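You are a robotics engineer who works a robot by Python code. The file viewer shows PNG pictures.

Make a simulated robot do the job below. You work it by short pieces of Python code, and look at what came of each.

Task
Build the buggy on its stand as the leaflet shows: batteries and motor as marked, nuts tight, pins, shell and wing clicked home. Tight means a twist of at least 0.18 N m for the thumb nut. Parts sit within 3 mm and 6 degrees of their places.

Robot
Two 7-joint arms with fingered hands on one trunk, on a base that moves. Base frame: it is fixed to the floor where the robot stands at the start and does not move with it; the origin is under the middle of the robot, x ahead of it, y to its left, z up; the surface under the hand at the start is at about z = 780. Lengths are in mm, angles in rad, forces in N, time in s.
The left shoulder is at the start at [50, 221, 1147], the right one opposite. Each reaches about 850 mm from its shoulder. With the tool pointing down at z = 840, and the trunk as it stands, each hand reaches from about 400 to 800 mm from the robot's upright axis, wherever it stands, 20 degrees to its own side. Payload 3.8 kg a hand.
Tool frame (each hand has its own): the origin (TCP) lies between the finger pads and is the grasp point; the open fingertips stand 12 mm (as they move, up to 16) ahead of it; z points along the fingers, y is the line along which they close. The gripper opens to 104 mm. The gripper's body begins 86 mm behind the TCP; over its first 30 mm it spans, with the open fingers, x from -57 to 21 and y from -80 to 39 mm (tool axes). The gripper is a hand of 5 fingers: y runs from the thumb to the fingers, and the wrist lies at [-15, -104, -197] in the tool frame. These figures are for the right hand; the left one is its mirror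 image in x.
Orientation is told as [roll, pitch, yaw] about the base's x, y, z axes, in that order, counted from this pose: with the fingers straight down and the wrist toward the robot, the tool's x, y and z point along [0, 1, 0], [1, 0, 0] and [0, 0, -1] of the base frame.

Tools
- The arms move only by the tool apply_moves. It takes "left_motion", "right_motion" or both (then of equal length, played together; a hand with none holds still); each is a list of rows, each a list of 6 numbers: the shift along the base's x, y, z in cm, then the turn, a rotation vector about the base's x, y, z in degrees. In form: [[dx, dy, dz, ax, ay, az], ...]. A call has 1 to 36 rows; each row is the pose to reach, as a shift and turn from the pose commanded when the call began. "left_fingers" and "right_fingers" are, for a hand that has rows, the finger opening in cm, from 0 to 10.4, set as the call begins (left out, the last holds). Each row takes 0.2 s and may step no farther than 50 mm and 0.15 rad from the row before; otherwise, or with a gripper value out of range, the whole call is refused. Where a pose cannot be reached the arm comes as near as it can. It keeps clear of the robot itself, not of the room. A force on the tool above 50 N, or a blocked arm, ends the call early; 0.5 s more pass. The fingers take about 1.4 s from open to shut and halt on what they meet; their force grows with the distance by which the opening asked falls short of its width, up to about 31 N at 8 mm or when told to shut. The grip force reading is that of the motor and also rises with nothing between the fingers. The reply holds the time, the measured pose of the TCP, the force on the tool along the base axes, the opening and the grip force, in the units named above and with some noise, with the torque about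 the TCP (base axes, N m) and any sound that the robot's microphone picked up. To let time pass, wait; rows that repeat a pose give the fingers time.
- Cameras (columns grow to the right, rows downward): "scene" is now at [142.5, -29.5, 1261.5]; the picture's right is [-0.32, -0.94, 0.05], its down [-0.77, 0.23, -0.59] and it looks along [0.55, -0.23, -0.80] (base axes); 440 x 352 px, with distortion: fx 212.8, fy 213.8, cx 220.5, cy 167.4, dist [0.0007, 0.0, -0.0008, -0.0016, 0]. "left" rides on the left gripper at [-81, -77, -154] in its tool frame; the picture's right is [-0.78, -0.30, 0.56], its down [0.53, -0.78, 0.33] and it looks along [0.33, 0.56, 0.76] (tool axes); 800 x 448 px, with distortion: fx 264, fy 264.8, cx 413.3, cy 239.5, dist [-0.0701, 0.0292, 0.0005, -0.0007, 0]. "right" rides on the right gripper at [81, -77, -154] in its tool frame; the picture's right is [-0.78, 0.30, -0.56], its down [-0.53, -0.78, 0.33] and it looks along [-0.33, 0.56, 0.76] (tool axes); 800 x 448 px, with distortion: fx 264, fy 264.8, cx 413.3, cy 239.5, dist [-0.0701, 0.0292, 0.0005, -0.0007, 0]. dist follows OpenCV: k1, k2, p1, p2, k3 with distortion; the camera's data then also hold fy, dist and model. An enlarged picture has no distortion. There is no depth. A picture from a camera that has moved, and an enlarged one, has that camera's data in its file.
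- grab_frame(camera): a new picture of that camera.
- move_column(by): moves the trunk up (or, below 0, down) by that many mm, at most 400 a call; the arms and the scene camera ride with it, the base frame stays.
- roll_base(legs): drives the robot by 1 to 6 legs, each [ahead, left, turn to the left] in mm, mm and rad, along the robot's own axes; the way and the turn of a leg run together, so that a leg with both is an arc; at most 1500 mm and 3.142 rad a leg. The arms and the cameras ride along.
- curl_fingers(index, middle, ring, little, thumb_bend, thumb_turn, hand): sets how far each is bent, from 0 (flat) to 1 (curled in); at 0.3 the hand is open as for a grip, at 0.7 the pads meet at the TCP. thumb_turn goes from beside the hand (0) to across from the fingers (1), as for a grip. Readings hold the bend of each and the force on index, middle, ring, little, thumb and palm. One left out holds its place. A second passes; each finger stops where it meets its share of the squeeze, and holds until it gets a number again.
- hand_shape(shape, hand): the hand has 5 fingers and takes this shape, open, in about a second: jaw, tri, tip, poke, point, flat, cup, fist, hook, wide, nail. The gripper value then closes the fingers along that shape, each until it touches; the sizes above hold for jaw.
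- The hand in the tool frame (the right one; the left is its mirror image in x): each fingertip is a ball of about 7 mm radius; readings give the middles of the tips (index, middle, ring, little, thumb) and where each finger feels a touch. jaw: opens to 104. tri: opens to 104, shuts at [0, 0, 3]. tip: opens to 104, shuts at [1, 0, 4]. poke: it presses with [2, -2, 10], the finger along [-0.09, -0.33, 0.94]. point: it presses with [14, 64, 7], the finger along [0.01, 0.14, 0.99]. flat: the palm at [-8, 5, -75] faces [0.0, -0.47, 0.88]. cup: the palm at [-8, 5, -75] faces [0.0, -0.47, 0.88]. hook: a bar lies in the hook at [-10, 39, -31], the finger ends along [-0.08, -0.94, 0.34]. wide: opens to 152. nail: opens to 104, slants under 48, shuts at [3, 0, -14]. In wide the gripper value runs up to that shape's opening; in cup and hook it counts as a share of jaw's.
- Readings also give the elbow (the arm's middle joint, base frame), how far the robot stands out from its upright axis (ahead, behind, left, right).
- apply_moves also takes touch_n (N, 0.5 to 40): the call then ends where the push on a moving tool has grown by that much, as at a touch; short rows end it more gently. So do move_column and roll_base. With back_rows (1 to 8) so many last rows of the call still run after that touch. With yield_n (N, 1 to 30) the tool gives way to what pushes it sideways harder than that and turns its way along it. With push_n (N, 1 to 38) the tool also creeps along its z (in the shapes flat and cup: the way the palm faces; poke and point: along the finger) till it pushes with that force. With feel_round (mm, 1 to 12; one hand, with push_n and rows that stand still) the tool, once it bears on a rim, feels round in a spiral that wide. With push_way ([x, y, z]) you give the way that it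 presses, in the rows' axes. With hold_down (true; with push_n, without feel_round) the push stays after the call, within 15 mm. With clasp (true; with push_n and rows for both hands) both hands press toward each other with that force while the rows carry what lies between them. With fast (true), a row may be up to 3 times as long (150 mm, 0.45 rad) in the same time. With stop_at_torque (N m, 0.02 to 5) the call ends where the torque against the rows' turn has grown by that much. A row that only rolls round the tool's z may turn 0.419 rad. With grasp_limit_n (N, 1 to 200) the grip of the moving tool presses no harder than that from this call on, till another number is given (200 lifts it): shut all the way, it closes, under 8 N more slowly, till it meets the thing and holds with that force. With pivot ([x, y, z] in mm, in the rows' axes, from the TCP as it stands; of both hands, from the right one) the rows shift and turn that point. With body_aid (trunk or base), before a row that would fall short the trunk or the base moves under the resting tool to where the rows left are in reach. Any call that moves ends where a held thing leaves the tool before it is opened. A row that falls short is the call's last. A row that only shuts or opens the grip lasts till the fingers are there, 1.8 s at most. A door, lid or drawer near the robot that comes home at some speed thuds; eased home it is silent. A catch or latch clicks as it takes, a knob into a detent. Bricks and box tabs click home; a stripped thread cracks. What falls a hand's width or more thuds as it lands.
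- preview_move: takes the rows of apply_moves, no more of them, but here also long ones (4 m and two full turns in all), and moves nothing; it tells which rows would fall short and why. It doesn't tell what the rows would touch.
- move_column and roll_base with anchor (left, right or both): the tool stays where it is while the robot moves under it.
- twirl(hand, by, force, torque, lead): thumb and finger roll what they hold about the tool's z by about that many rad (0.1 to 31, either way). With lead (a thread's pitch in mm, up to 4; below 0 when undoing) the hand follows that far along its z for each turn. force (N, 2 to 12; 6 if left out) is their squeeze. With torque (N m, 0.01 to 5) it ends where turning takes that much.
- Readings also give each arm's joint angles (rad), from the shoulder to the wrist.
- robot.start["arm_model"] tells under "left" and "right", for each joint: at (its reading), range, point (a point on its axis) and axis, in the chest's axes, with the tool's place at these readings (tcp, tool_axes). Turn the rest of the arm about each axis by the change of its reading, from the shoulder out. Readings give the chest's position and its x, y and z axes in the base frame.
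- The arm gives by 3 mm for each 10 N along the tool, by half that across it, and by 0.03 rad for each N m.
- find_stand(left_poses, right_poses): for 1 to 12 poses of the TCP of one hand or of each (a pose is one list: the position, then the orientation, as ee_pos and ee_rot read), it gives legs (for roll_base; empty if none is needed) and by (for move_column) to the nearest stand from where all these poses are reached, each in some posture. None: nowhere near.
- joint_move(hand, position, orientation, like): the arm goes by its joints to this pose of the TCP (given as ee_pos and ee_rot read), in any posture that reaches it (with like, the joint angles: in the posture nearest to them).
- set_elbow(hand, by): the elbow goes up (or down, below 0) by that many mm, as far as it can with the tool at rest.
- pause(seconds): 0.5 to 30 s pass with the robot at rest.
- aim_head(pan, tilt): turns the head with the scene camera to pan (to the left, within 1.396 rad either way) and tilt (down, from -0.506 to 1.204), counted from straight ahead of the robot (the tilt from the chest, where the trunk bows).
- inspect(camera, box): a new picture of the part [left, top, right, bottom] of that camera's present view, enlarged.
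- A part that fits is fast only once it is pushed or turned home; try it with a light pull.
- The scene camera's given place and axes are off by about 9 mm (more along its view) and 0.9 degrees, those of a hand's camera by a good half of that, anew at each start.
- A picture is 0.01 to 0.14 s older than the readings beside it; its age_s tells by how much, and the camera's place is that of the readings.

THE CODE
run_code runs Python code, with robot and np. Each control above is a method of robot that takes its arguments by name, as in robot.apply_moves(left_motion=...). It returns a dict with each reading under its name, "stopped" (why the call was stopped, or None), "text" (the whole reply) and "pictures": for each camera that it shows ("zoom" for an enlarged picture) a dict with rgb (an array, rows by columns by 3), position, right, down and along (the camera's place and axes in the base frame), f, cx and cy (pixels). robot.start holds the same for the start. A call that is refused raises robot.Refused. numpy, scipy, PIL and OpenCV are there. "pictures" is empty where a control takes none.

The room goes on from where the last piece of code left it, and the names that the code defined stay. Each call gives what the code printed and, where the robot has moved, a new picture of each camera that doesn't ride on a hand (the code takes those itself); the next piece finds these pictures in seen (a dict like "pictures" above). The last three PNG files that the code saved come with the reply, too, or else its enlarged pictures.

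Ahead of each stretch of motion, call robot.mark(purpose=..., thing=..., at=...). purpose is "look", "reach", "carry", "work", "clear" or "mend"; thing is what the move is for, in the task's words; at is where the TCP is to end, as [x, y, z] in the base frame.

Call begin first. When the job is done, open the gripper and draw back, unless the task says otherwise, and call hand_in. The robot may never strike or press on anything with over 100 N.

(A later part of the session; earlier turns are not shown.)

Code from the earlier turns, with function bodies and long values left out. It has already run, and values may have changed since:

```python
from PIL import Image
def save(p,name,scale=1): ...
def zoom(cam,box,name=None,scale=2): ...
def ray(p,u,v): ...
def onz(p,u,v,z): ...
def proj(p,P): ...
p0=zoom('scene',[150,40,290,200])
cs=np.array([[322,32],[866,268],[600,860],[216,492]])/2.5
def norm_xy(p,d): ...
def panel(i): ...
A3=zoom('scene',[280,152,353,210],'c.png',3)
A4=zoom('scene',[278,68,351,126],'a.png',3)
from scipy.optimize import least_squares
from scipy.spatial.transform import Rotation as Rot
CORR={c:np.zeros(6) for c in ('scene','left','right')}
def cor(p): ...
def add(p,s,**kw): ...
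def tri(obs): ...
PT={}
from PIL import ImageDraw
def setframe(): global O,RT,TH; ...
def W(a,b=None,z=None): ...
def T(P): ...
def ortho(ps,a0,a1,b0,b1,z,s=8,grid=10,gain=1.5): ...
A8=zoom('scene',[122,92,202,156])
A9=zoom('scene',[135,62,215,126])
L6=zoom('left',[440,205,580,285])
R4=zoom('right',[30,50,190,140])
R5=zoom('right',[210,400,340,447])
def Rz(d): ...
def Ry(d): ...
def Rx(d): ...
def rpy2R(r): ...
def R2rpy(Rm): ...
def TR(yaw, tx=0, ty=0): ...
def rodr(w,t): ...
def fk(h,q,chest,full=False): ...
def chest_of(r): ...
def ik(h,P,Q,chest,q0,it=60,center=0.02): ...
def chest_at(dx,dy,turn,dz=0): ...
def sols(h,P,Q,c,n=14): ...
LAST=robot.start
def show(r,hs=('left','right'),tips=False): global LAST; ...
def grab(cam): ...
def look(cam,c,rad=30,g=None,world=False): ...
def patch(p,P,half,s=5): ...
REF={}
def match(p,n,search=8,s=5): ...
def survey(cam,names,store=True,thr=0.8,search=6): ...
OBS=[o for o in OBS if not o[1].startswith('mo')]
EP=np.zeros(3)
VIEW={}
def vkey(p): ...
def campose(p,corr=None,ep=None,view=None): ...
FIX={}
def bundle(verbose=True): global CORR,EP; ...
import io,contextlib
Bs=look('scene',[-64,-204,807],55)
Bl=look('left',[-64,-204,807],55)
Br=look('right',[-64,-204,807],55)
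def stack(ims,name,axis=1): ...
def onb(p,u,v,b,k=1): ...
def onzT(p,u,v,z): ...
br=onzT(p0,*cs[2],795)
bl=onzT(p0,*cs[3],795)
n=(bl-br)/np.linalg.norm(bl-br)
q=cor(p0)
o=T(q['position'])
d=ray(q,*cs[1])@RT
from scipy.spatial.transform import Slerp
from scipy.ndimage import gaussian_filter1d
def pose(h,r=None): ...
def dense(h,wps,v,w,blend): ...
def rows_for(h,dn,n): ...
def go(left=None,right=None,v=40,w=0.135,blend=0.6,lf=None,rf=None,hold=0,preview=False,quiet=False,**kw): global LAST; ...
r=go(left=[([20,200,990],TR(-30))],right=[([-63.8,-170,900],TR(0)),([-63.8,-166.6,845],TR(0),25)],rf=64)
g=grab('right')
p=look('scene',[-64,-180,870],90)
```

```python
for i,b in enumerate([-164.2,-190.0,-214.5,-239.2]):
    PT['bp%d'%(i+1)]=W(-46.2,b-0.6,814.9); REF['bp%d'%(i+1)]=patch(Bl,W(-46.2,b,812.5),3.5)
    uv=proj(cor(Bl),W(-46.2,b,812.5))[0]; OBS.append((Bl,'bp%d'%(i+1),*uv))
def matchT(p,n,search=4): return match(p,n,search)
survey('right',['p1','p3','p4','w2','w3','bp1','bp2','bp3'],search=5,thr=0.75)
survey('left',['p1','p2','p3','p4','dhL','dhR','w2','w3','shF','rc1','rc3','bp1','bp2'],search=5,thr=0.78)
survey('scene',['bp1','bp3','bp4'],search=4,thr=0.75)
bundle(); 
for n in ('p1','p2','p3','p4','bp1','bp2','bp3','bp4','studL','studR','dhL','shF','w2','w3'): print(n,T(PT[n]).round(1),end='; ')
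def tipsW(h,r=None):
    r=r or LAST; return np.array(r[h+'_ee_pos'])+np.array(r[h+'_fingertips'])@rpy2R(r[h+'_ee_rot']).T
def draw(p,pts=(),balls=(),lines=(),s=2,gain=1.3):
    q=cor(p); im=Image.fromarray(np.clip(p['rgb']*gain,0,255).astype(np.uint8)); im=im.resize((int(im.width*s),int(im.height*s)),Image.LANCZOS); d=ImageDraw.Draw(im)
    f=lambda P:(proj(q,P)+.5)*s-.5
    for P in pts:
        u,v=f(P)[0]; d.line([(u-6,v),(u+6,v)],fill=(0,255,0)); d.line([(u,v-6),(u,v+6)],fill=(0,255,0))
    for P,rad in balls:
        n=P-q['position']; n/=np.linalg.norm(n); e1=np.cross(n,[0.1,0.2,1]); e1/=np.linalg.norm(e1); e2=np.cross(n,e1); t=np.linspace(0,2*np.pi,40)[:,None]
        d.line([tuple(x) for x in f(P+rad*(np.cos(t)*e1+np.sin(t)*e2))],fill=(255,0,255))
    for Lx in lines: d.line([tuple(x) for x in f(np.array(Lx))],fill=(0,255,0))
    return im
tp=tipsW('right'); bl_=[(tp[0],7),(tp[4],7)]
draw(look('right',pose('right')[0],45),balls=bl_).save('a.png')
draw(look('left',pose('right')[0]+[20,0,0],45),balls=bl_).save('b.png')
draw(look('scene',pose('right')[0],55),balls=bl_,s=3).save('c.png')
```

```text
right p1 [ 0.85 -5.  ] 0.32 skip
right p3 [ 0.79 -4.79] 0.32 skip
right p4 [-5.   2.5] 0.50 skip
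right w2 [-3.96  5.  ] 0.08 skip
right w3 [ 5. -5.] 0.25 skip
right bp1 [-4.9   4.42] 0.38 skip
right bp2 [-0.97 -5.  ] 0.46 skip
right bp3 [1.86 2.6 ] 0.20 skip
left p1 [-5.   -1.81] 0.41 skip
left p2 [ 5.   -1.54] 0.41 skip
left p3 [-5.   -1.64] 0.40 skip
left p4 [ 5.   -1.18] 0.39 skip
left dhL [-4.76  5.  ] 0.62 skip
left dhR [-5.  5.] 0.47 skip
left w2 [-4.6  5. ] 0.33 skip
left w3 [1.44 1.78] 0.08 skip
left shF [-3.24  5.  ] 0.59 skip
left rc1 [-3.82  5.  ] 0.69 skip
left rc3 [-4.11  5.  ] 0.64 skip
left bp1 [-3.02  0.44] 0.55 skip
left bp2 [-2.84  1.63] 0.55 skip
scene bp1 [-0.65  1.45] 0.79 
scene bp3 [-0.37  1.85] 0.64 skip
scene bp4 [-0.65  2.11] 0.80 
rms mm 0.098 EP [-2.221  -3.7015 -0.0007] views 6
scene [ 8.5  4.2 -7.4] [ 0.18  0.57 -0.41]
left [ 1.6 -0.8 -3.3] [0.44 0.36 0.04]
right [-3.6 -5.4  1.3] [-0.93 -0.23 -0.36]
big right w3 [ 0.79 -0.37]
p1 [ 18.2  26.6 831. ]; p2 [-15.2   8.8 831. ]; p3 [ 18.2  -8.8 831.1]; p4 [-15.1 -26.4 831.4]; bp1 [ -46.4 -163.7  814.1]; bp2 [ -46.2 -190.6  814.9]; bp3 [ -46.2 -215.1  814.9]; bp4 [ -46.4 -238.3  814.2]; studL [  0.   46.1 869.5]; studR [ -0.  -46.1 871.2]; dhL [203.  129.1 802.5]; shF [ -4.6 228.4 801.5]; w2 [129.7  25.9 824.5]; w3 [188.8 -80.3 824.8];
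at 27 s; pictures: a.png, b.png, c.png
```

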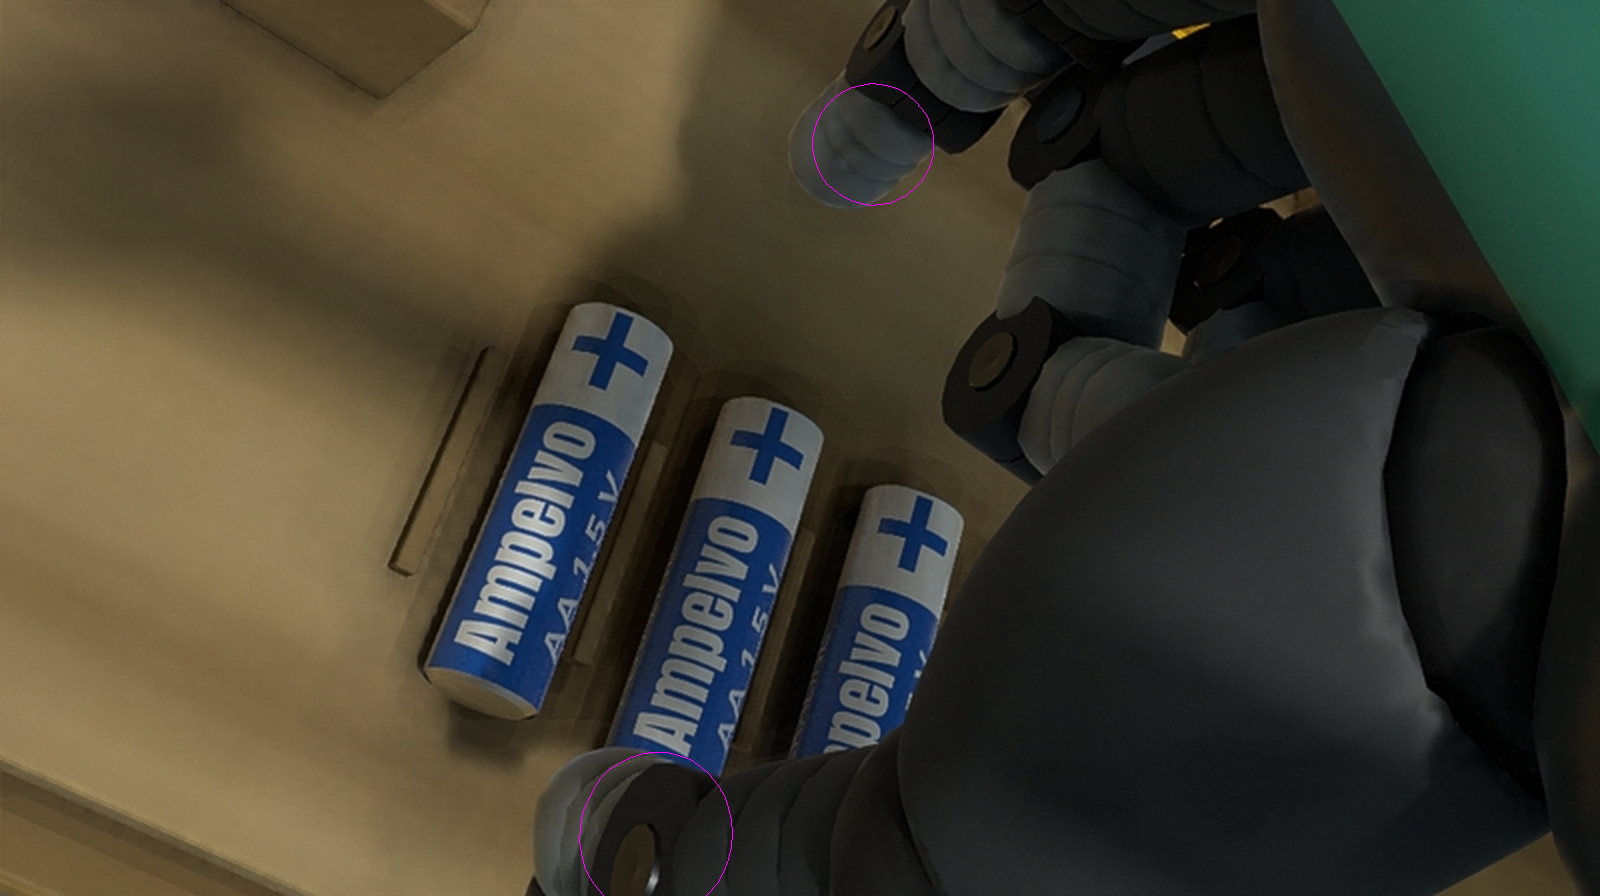

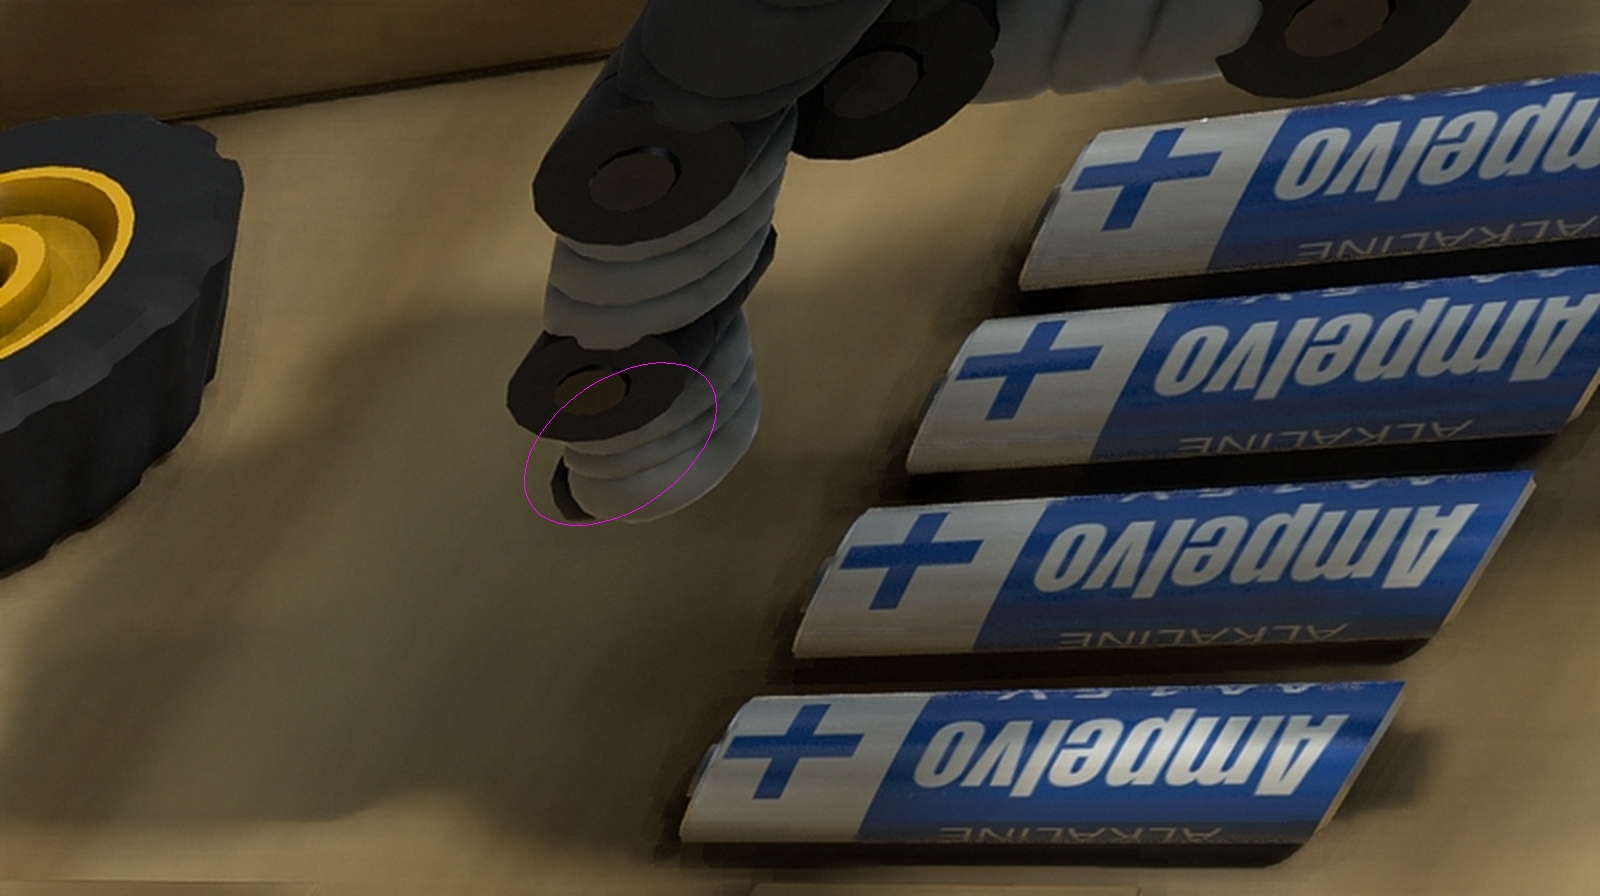

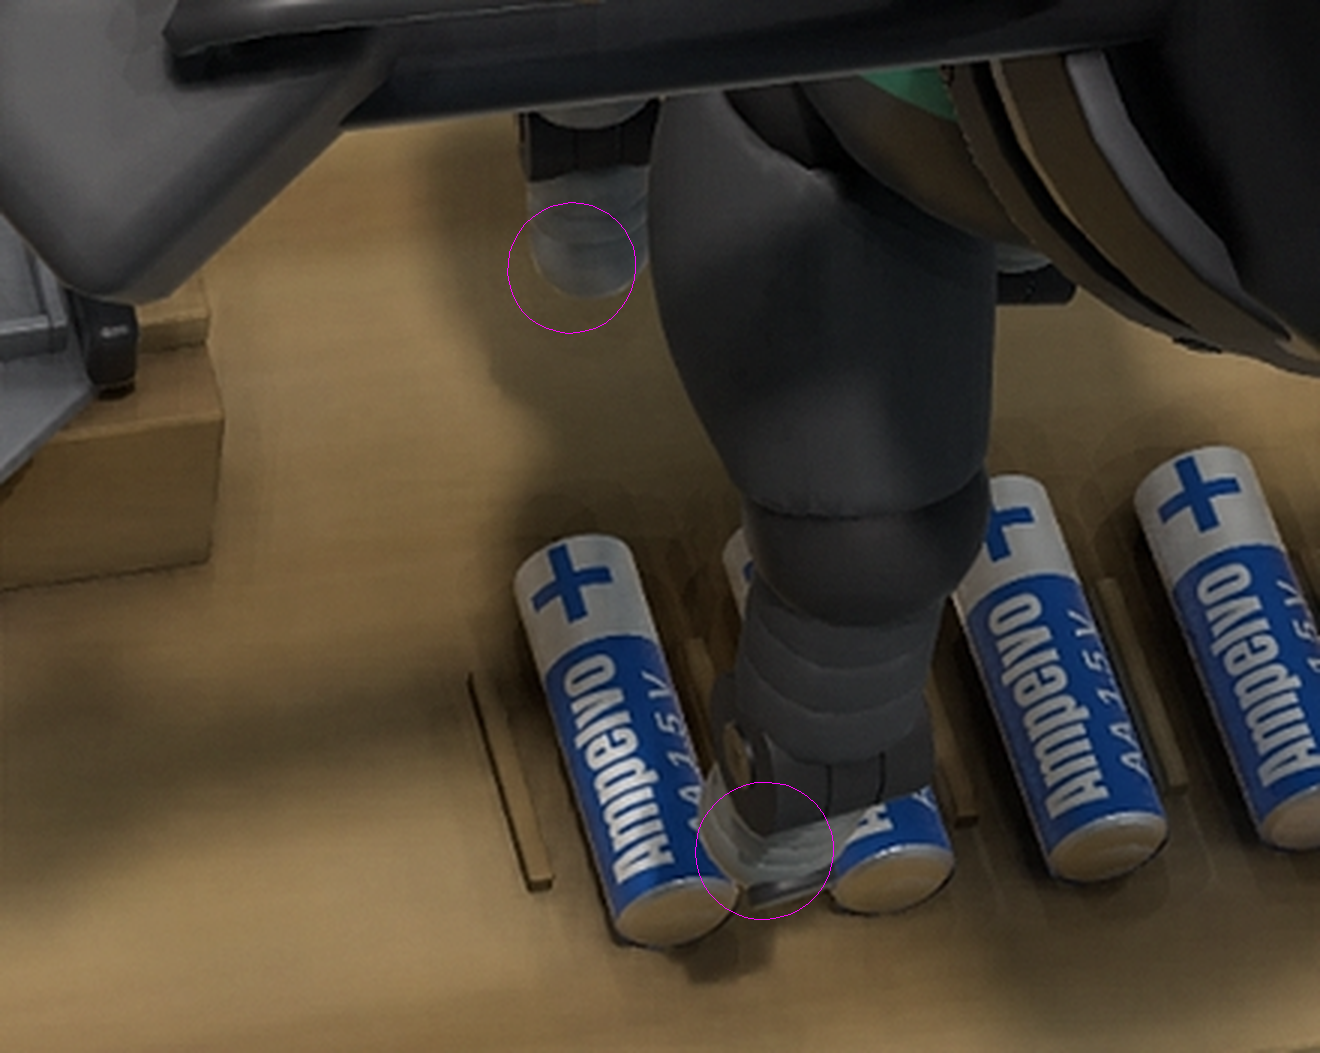

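```python
OBS=[o for o in OBS if not o[1].startswith('bp')]
o1=survey('right',['p1','p3','p4','w2','w3'],search=18,thr=0.7)
o2=survey('left',['p1','p2','p3','p4','dhL','dhR','w2','w3','shF','rc1','rc3'],search=16,thr=0.78)
bundle(); 
for n in ('p1','p2','p3','p4','studL','studR','dhL','shF','w2','w3'): print(n,T(PT[n]).round(1),end='; ')
```

```text
right p1 [-6.92  0.77] 0.86 
right p3 [-6.99  1.98] 0.94 
right p4 [-5.85  2.49] 0.93 
right w2 [-10.99   0.67] 0.75 
right w3 [-13.79   4.27] 0.77 
left p1 [-3.27  6.92] 0.87 
left p2 [-3.13  7.08] 0.96 
left p3 [-3.34  7.19] 0.94 
left p4 [-3.2   7.44] 0.95 
left dhL [-4.56  6.51] 0.90 
left dhR [-4.99  7.16] 0.91 
left w2 [-4.32  7.1 ] 0.88 
left w3 [-5.06  8.26] 0.92 
left shF [-3.11  6.35] 0.90 
left rc1 [-3.66  6.45] 0.91 
left rc3 [-3.85  6.42] 0.95 
rms mm 0.106 EP [ 0.5339 -1.5017 -0.0005] views 8
scene [  8.6   7.2 -12.3] [ 0.11  0.31 -0.5 ]
left [-1.7 -1.6 -4.2] [ 0.29  0.15 -0.02]
right [-0.7 -5.9  1.9] [-0.67 -0.28 -0.38]
big right w3 [ 0.85 -0.41]
p1 [ 21.2  31.6 824.3]; p2 [-12.9  13.3 824.2]; p3 [ 21.3  -4.5 824.2]; p4 [-12.7 -22.6 824.5]; studL [  2.6  51.4 863.7]; studR [  2.8 -42.7 865.2]; dhL [209.7 137.3 795.2]; shF [ -2.8 238.1 794.6]; w2 [135.1  31.4 817.4]; w3 [195.9 -76.9 817.3];
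at 27 s; pictures: 164_zoom.png, 165_zoom.png, 166_zoom.png
```

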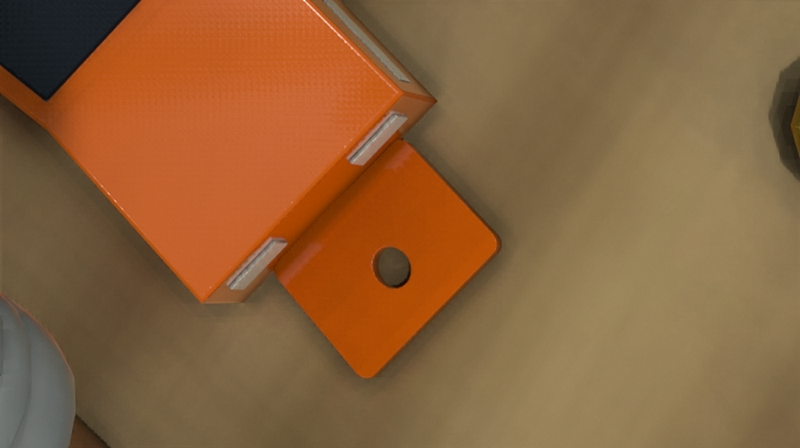

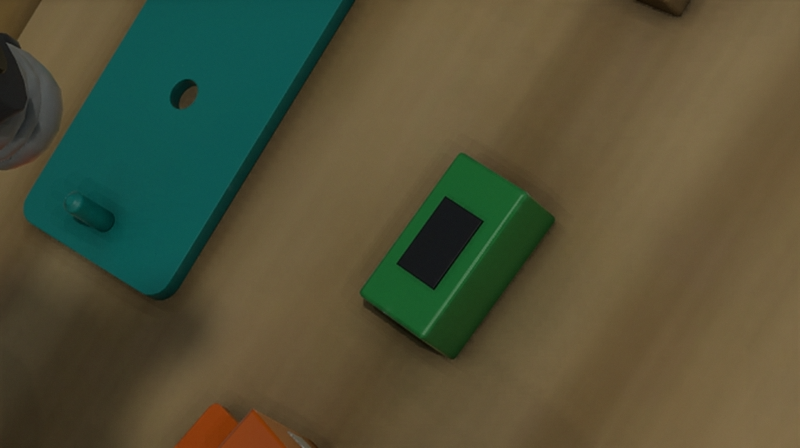

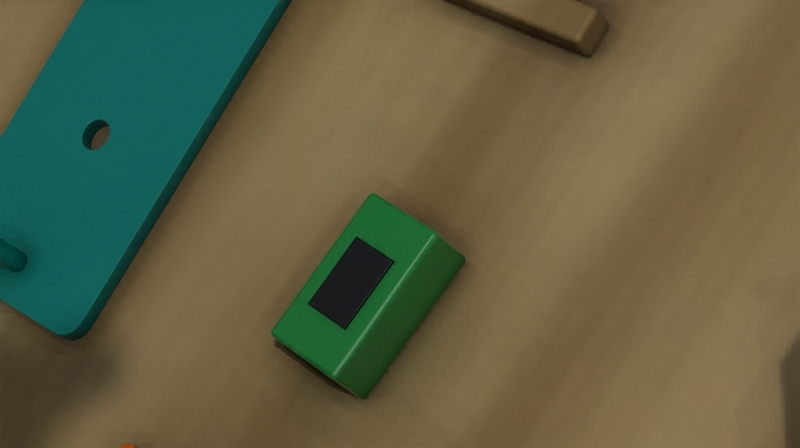

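```python
setframe(); print(O,np.degrees(TH))
Cr=look('right',pose('right')[0]+[0,0,-15],50); Cl=look('left',pose('right')[0]+[20,0,-15],45); Cs=look('scene',pose('right')[0]+[0,0,-15],55)
tp=tipsW('right'); bl_=[(tp[0],7),(tp[4],7)]
a=draw(Cr,balls=bl_,s=1.5); b=draw(Cl,balls=bl_,s=1.5); stack([a,b],'a.png',0)
draw(Cs,balls=bl_,s=2.5).save('b.png')
stack([np.concatenate([ortho(p,-100,-30,-260,-150,806.5,s=6) for p in ps],1) for ps in ((Bs,Bl,Br),(Cs,Cl,Cr))],'c.png',0)
print(pose('right')[0],T(tp[0]),T(tp[4]))
```

```text
[ 384.83316345 -125.0265438     0.        ] -18.76469097919003
[ -67.49538799 -169.81139437  846.7       ] [ -28.59148873 -170.01273515  842.43900429] [-107.09350017 -170.21562356  843.66090301]
at 27 s; pictures: a.png, b.png, c.png
```

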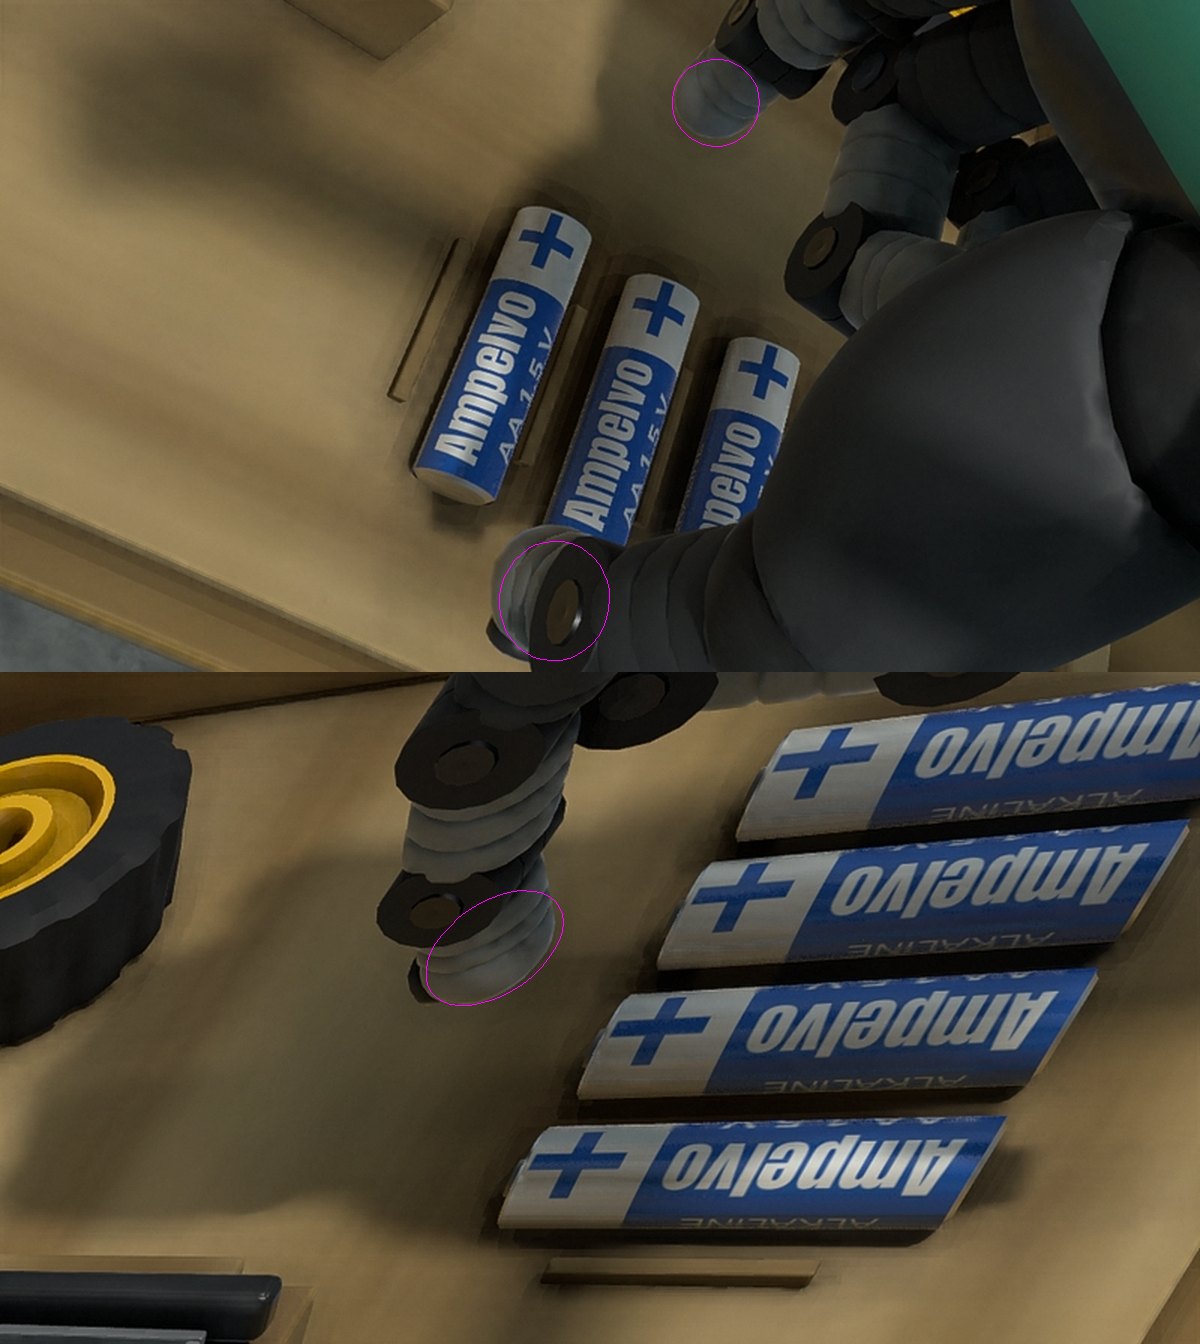

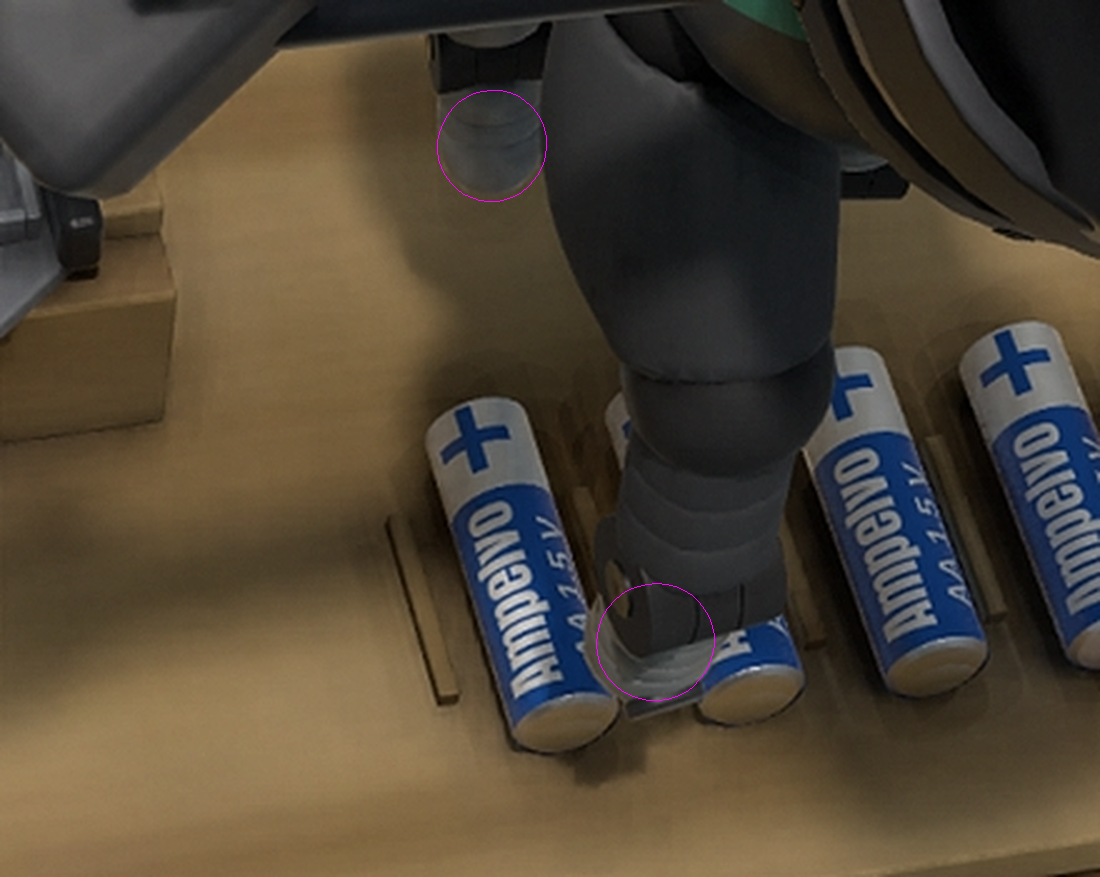

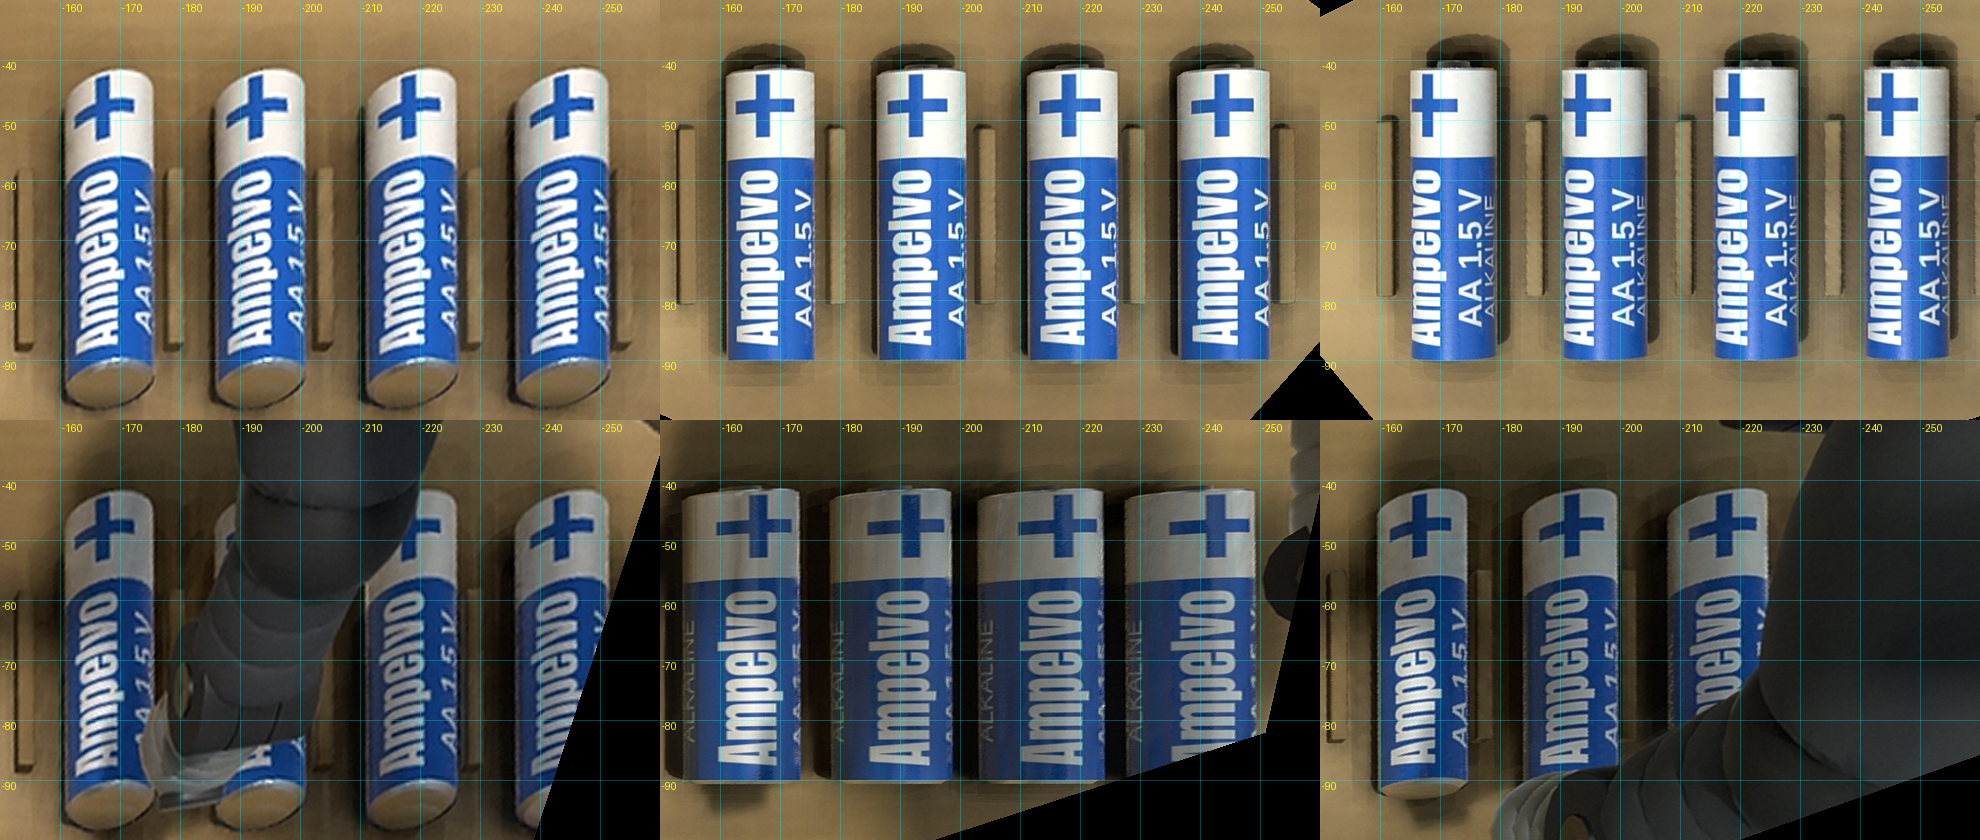

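```python
def grip(h,w,limit=None,n=1,**kw):
    args={h+'_motion':[[0]*6]*n,h+'_fingers':w/10}
    if limit: args['grasp_limit_n']=limit
    r=robot.apply_moves(**args,**kw); show(r,[h],True); return r
BATB=[-170.3,-195.4,-220.5,-245.6]; BATA=-65.1
robot.mark(purpose='reach',thing='first battery',at=list(W(BATA,BATB[0],806).round()))
r=go(right=[([BATA,BATB[0],825],TR(0),15),([BATA,BATB[0],806],TR(0),8)],touch_n=4)
r=grip('right',0,10)
tp=tipsW('right'); bl_=[(tp[0],7),(tp[4],7)]
Cr=look('right',pose('right')[0],45); Cl=look('left',pose('right')[0]+[10,0,0],45)
stack([draw(Cr,balls=bl_,s=1.5),draw(Cl,balls=bl_,s=1.5)],'a.png',0)
```

```text
t 29.2 stopped: None
right T [ -64.8 -171.   805. ] yaw -0.1 z [ 0.001 -0.001 -1.   ] F [-0.2 -0.2  0. ] M [-0.   -0.02  0.02] w 65.9 gf 0.0 ff [0.0, 0.0, 0.1, 0.0, 0.1, 0.0]
   q [-0.94  2.37  0.52  2.32  0.52 -0.94  1.99] el [-232. -419. 1228.]
  > right joints allow a turn about the tool's z of: [0.698, -2.618]
t 30.9 stopped: None
right T [ -64.8 -171.1  805. ] yaw -0.1 z [ 0.001 -0.001 -1.   ] F [-0.1 -0.   0.3] M [-0.03  0.04  0.03] w 44.7 gf 9.9 ff [9.6, 0.0, 0.0, 0.0, 9.6, 0.0]
   q [-0.94  2.37  0.52  2.32  0.52 -0.94  1.99] el [-232. -419. 1228.]
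   tips [[-0.1, 26.9, 4.1], [-9.6, -3.4, -53.6], [-25.3, -7.8, -59.9], [-36.2, -6.5, -66.0], [0.6, -33.4, 3.1]] [0.54, 0.96, 0.98, 0.99, 0.53, 1.0]
  > right_touch: [[-0.3, 23.2, 4.2], -, -, -, [0.1, -28.4, 3.2]]
  > right joints allow a turn about the tool's z of: [0.698, -2.618]
at 31 s; pictures: scene, a.png
```

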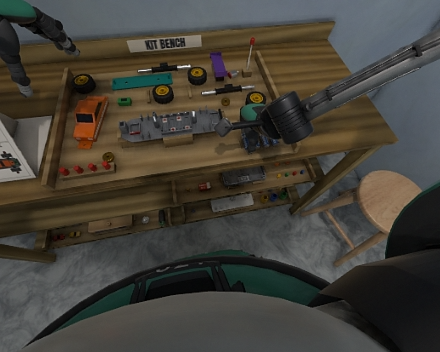

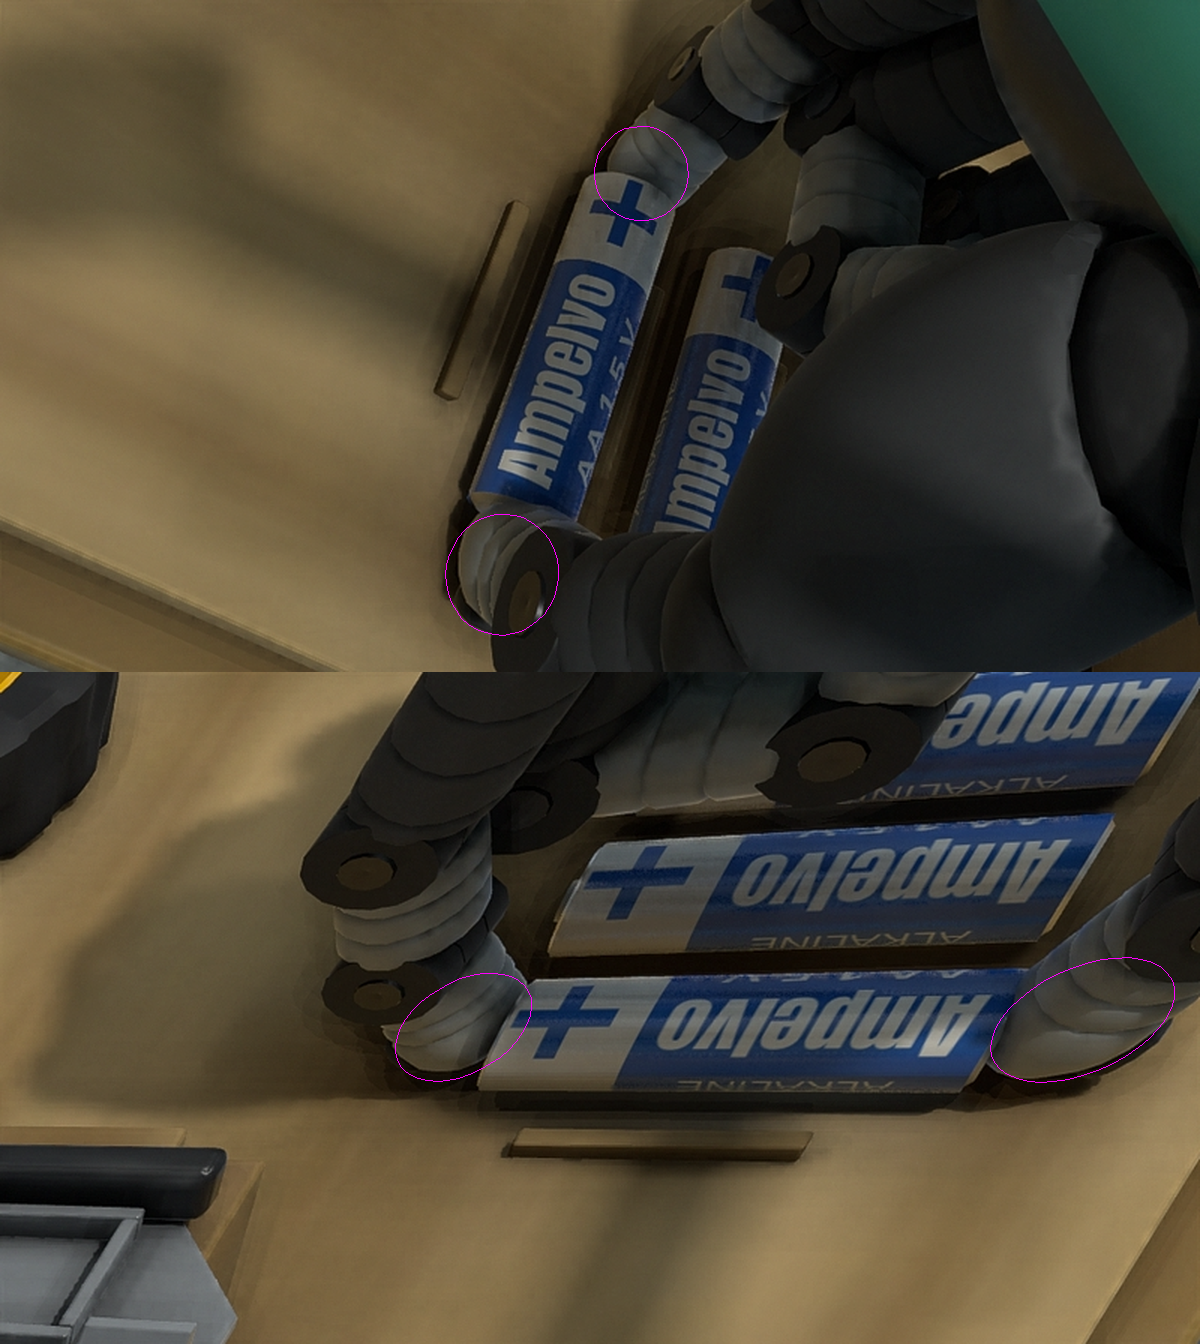

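```python
CMD={'right':(W(-64.6,-171.2,804.3),TR(-0.1)),'left':(np.array(LAST['left_ee_pos']),rpy2R(LAST['left_ee_rot']))}
def meas(h,r=None):
    r=r or LAST; return T(r[h+'_ee_pos']),rpy2R(r[h+'_ee_rot'])
def pose(h,r=None): return T(CMD[h][0]),CMD[h][1]
def sync(h): CMD[h]=(np.array(LAST[h+'_ee_pos'],float),rpy2R(LAST[h+'_ee_rot']))
def go(left=None,right=None,v=40,w=0.135,blend=0.6,lf=None,rf=None,hold=0,preview=False,quiet=False,**kw):
    dn={h:dense(h,x,v,w,blend) for h,x in (('left',left),('right',right)) if x}
    n=int(np.ceil(max(d[2] for d in dn.values()))); args={}
    for h in dn:
        rows=rows_for(h,dn[h],n); args[h+'_motion']=rows+[rows[-1]]*hold
    if preview:
        print(n,'rows;',robot.preview_move(**args)['text']); return
    if lf is not None: args['left_fingers']=lf/10
    if rf is not None: args['right_fingers']=rf/10
    r=robot.apply_moves(**args,**kw)
    global LAST
    LAST=r
    for h in dn:
        CMD[h]=(W(dn[h][0][-1]),Rot.from_quat(dn[h][1][-1]).as_matrix())
        if r['stopped'] or 'push_n' in kw or 'yield_n' in kw or np.linalg.norm(CMD[h][0]-r[h+'_ee_pos'])>6: sync(h)
    if not quiet: show(r,list(dn))
    return r
def show(r,hs=('left','right'),tips=False):
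    global LAST
    LAST=r
    print('t',r['t'],'stopped:',r['stopped'])
    for h in hs:
        Rm=RT.T@rpy2R(r[h+'_ee_rot'])
        yaw=np.degrees(np.arctan2(Rm[1,1],Rm[0,1]))
        print(h,'T',T(r[h+'_ee_pos']).round(1),'yaw %.1f'%yaw,'z',Rm[:,2].round(3),'F',(np.array(r[h+'_ft_force'])@RT).round(1),'M',(np.array(r[h+'_torque'])@RT).round(2),'w',r[h+'_grip_width'],'gf',r[h+'_grip_force'],'ff',r[h+'_finger forces'])
        print('   q',np.round(r[h+'_joint angles'],2),'el',T(r[h+'_elbow']).round(),'tips',r[h+'_fingertips'][0],r[h+'_fingertips'][4])
    known=('t:','left_','right_','trunk travel','robot x','stands out','chest','head pan','left joints','right joints')
    for l in r['text'].split('\n'):
        if not l.startswith(known) or 'touch' in l: print('  >',l)
SLOT=[27,9,-9,-27]
robot.mark(purpose='carry',thing='first battery',at=list(W(2.6,27,842).round()))
r=go(right=[([-64.6,-171,870],TR(0),25),([-45,-110,897],TR(0)),([2.6,15,897],TR(0)),([2.6,27,880],TR(0),25),([2.6,27,853],TR(0),15)])
def two(c,rad=45,cams=('right','left')): return [look(cam,c,rad) for cam in cams]
Cr,Cl,Cs=two([0,27,840],48,('right','left','scene'))
tp=tipsW('right'); bl_=[(tp[0],7),(tp[4],7)]
stack([draw(Cr,balls=bl_,s=1.5),draw(Cl,balls=bl_,s=1.5)],'a.png',0)
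zt=meas('right')[0][2]-805+799.4
stack([ortho(p,-40,40,5,50,zt,s=10,grid=5) for p in (Cr,Cl,Cs)],'b.png')
```

```text
t 33.2 stopped: None
right T [-21.4 -42.8 896. ] yaw 0.3 z [-0.002  0.005 -1.   ] F [-1.2  1.  -0.5] M [ 0.03  0.01 -0.02] w 44.7 gf 10.2 ff [9.2, 0.0, 0.0, 0.1, 9.1, 0.0]
   q [-1.18  2.56  1.15  2.11  0.93 -1.23  1.71] el [-183. -364. 1206.] tips [-1.6, 27.0, 3.5] [0.6, -33.4, 3.1]
  > right_touch: [[-0.6, 23.0, 3.9], -, -, -, [0.5, -27.4, 2.6]]
  > right hand out of reach, approached as far as the arm can: row 8 (row 8: joint 1, 2 at its end (1 is at the shoulder); short by 19.0 mm and 0.0 rad)
at 33 s; pictures: scene, a.png, b.png
```

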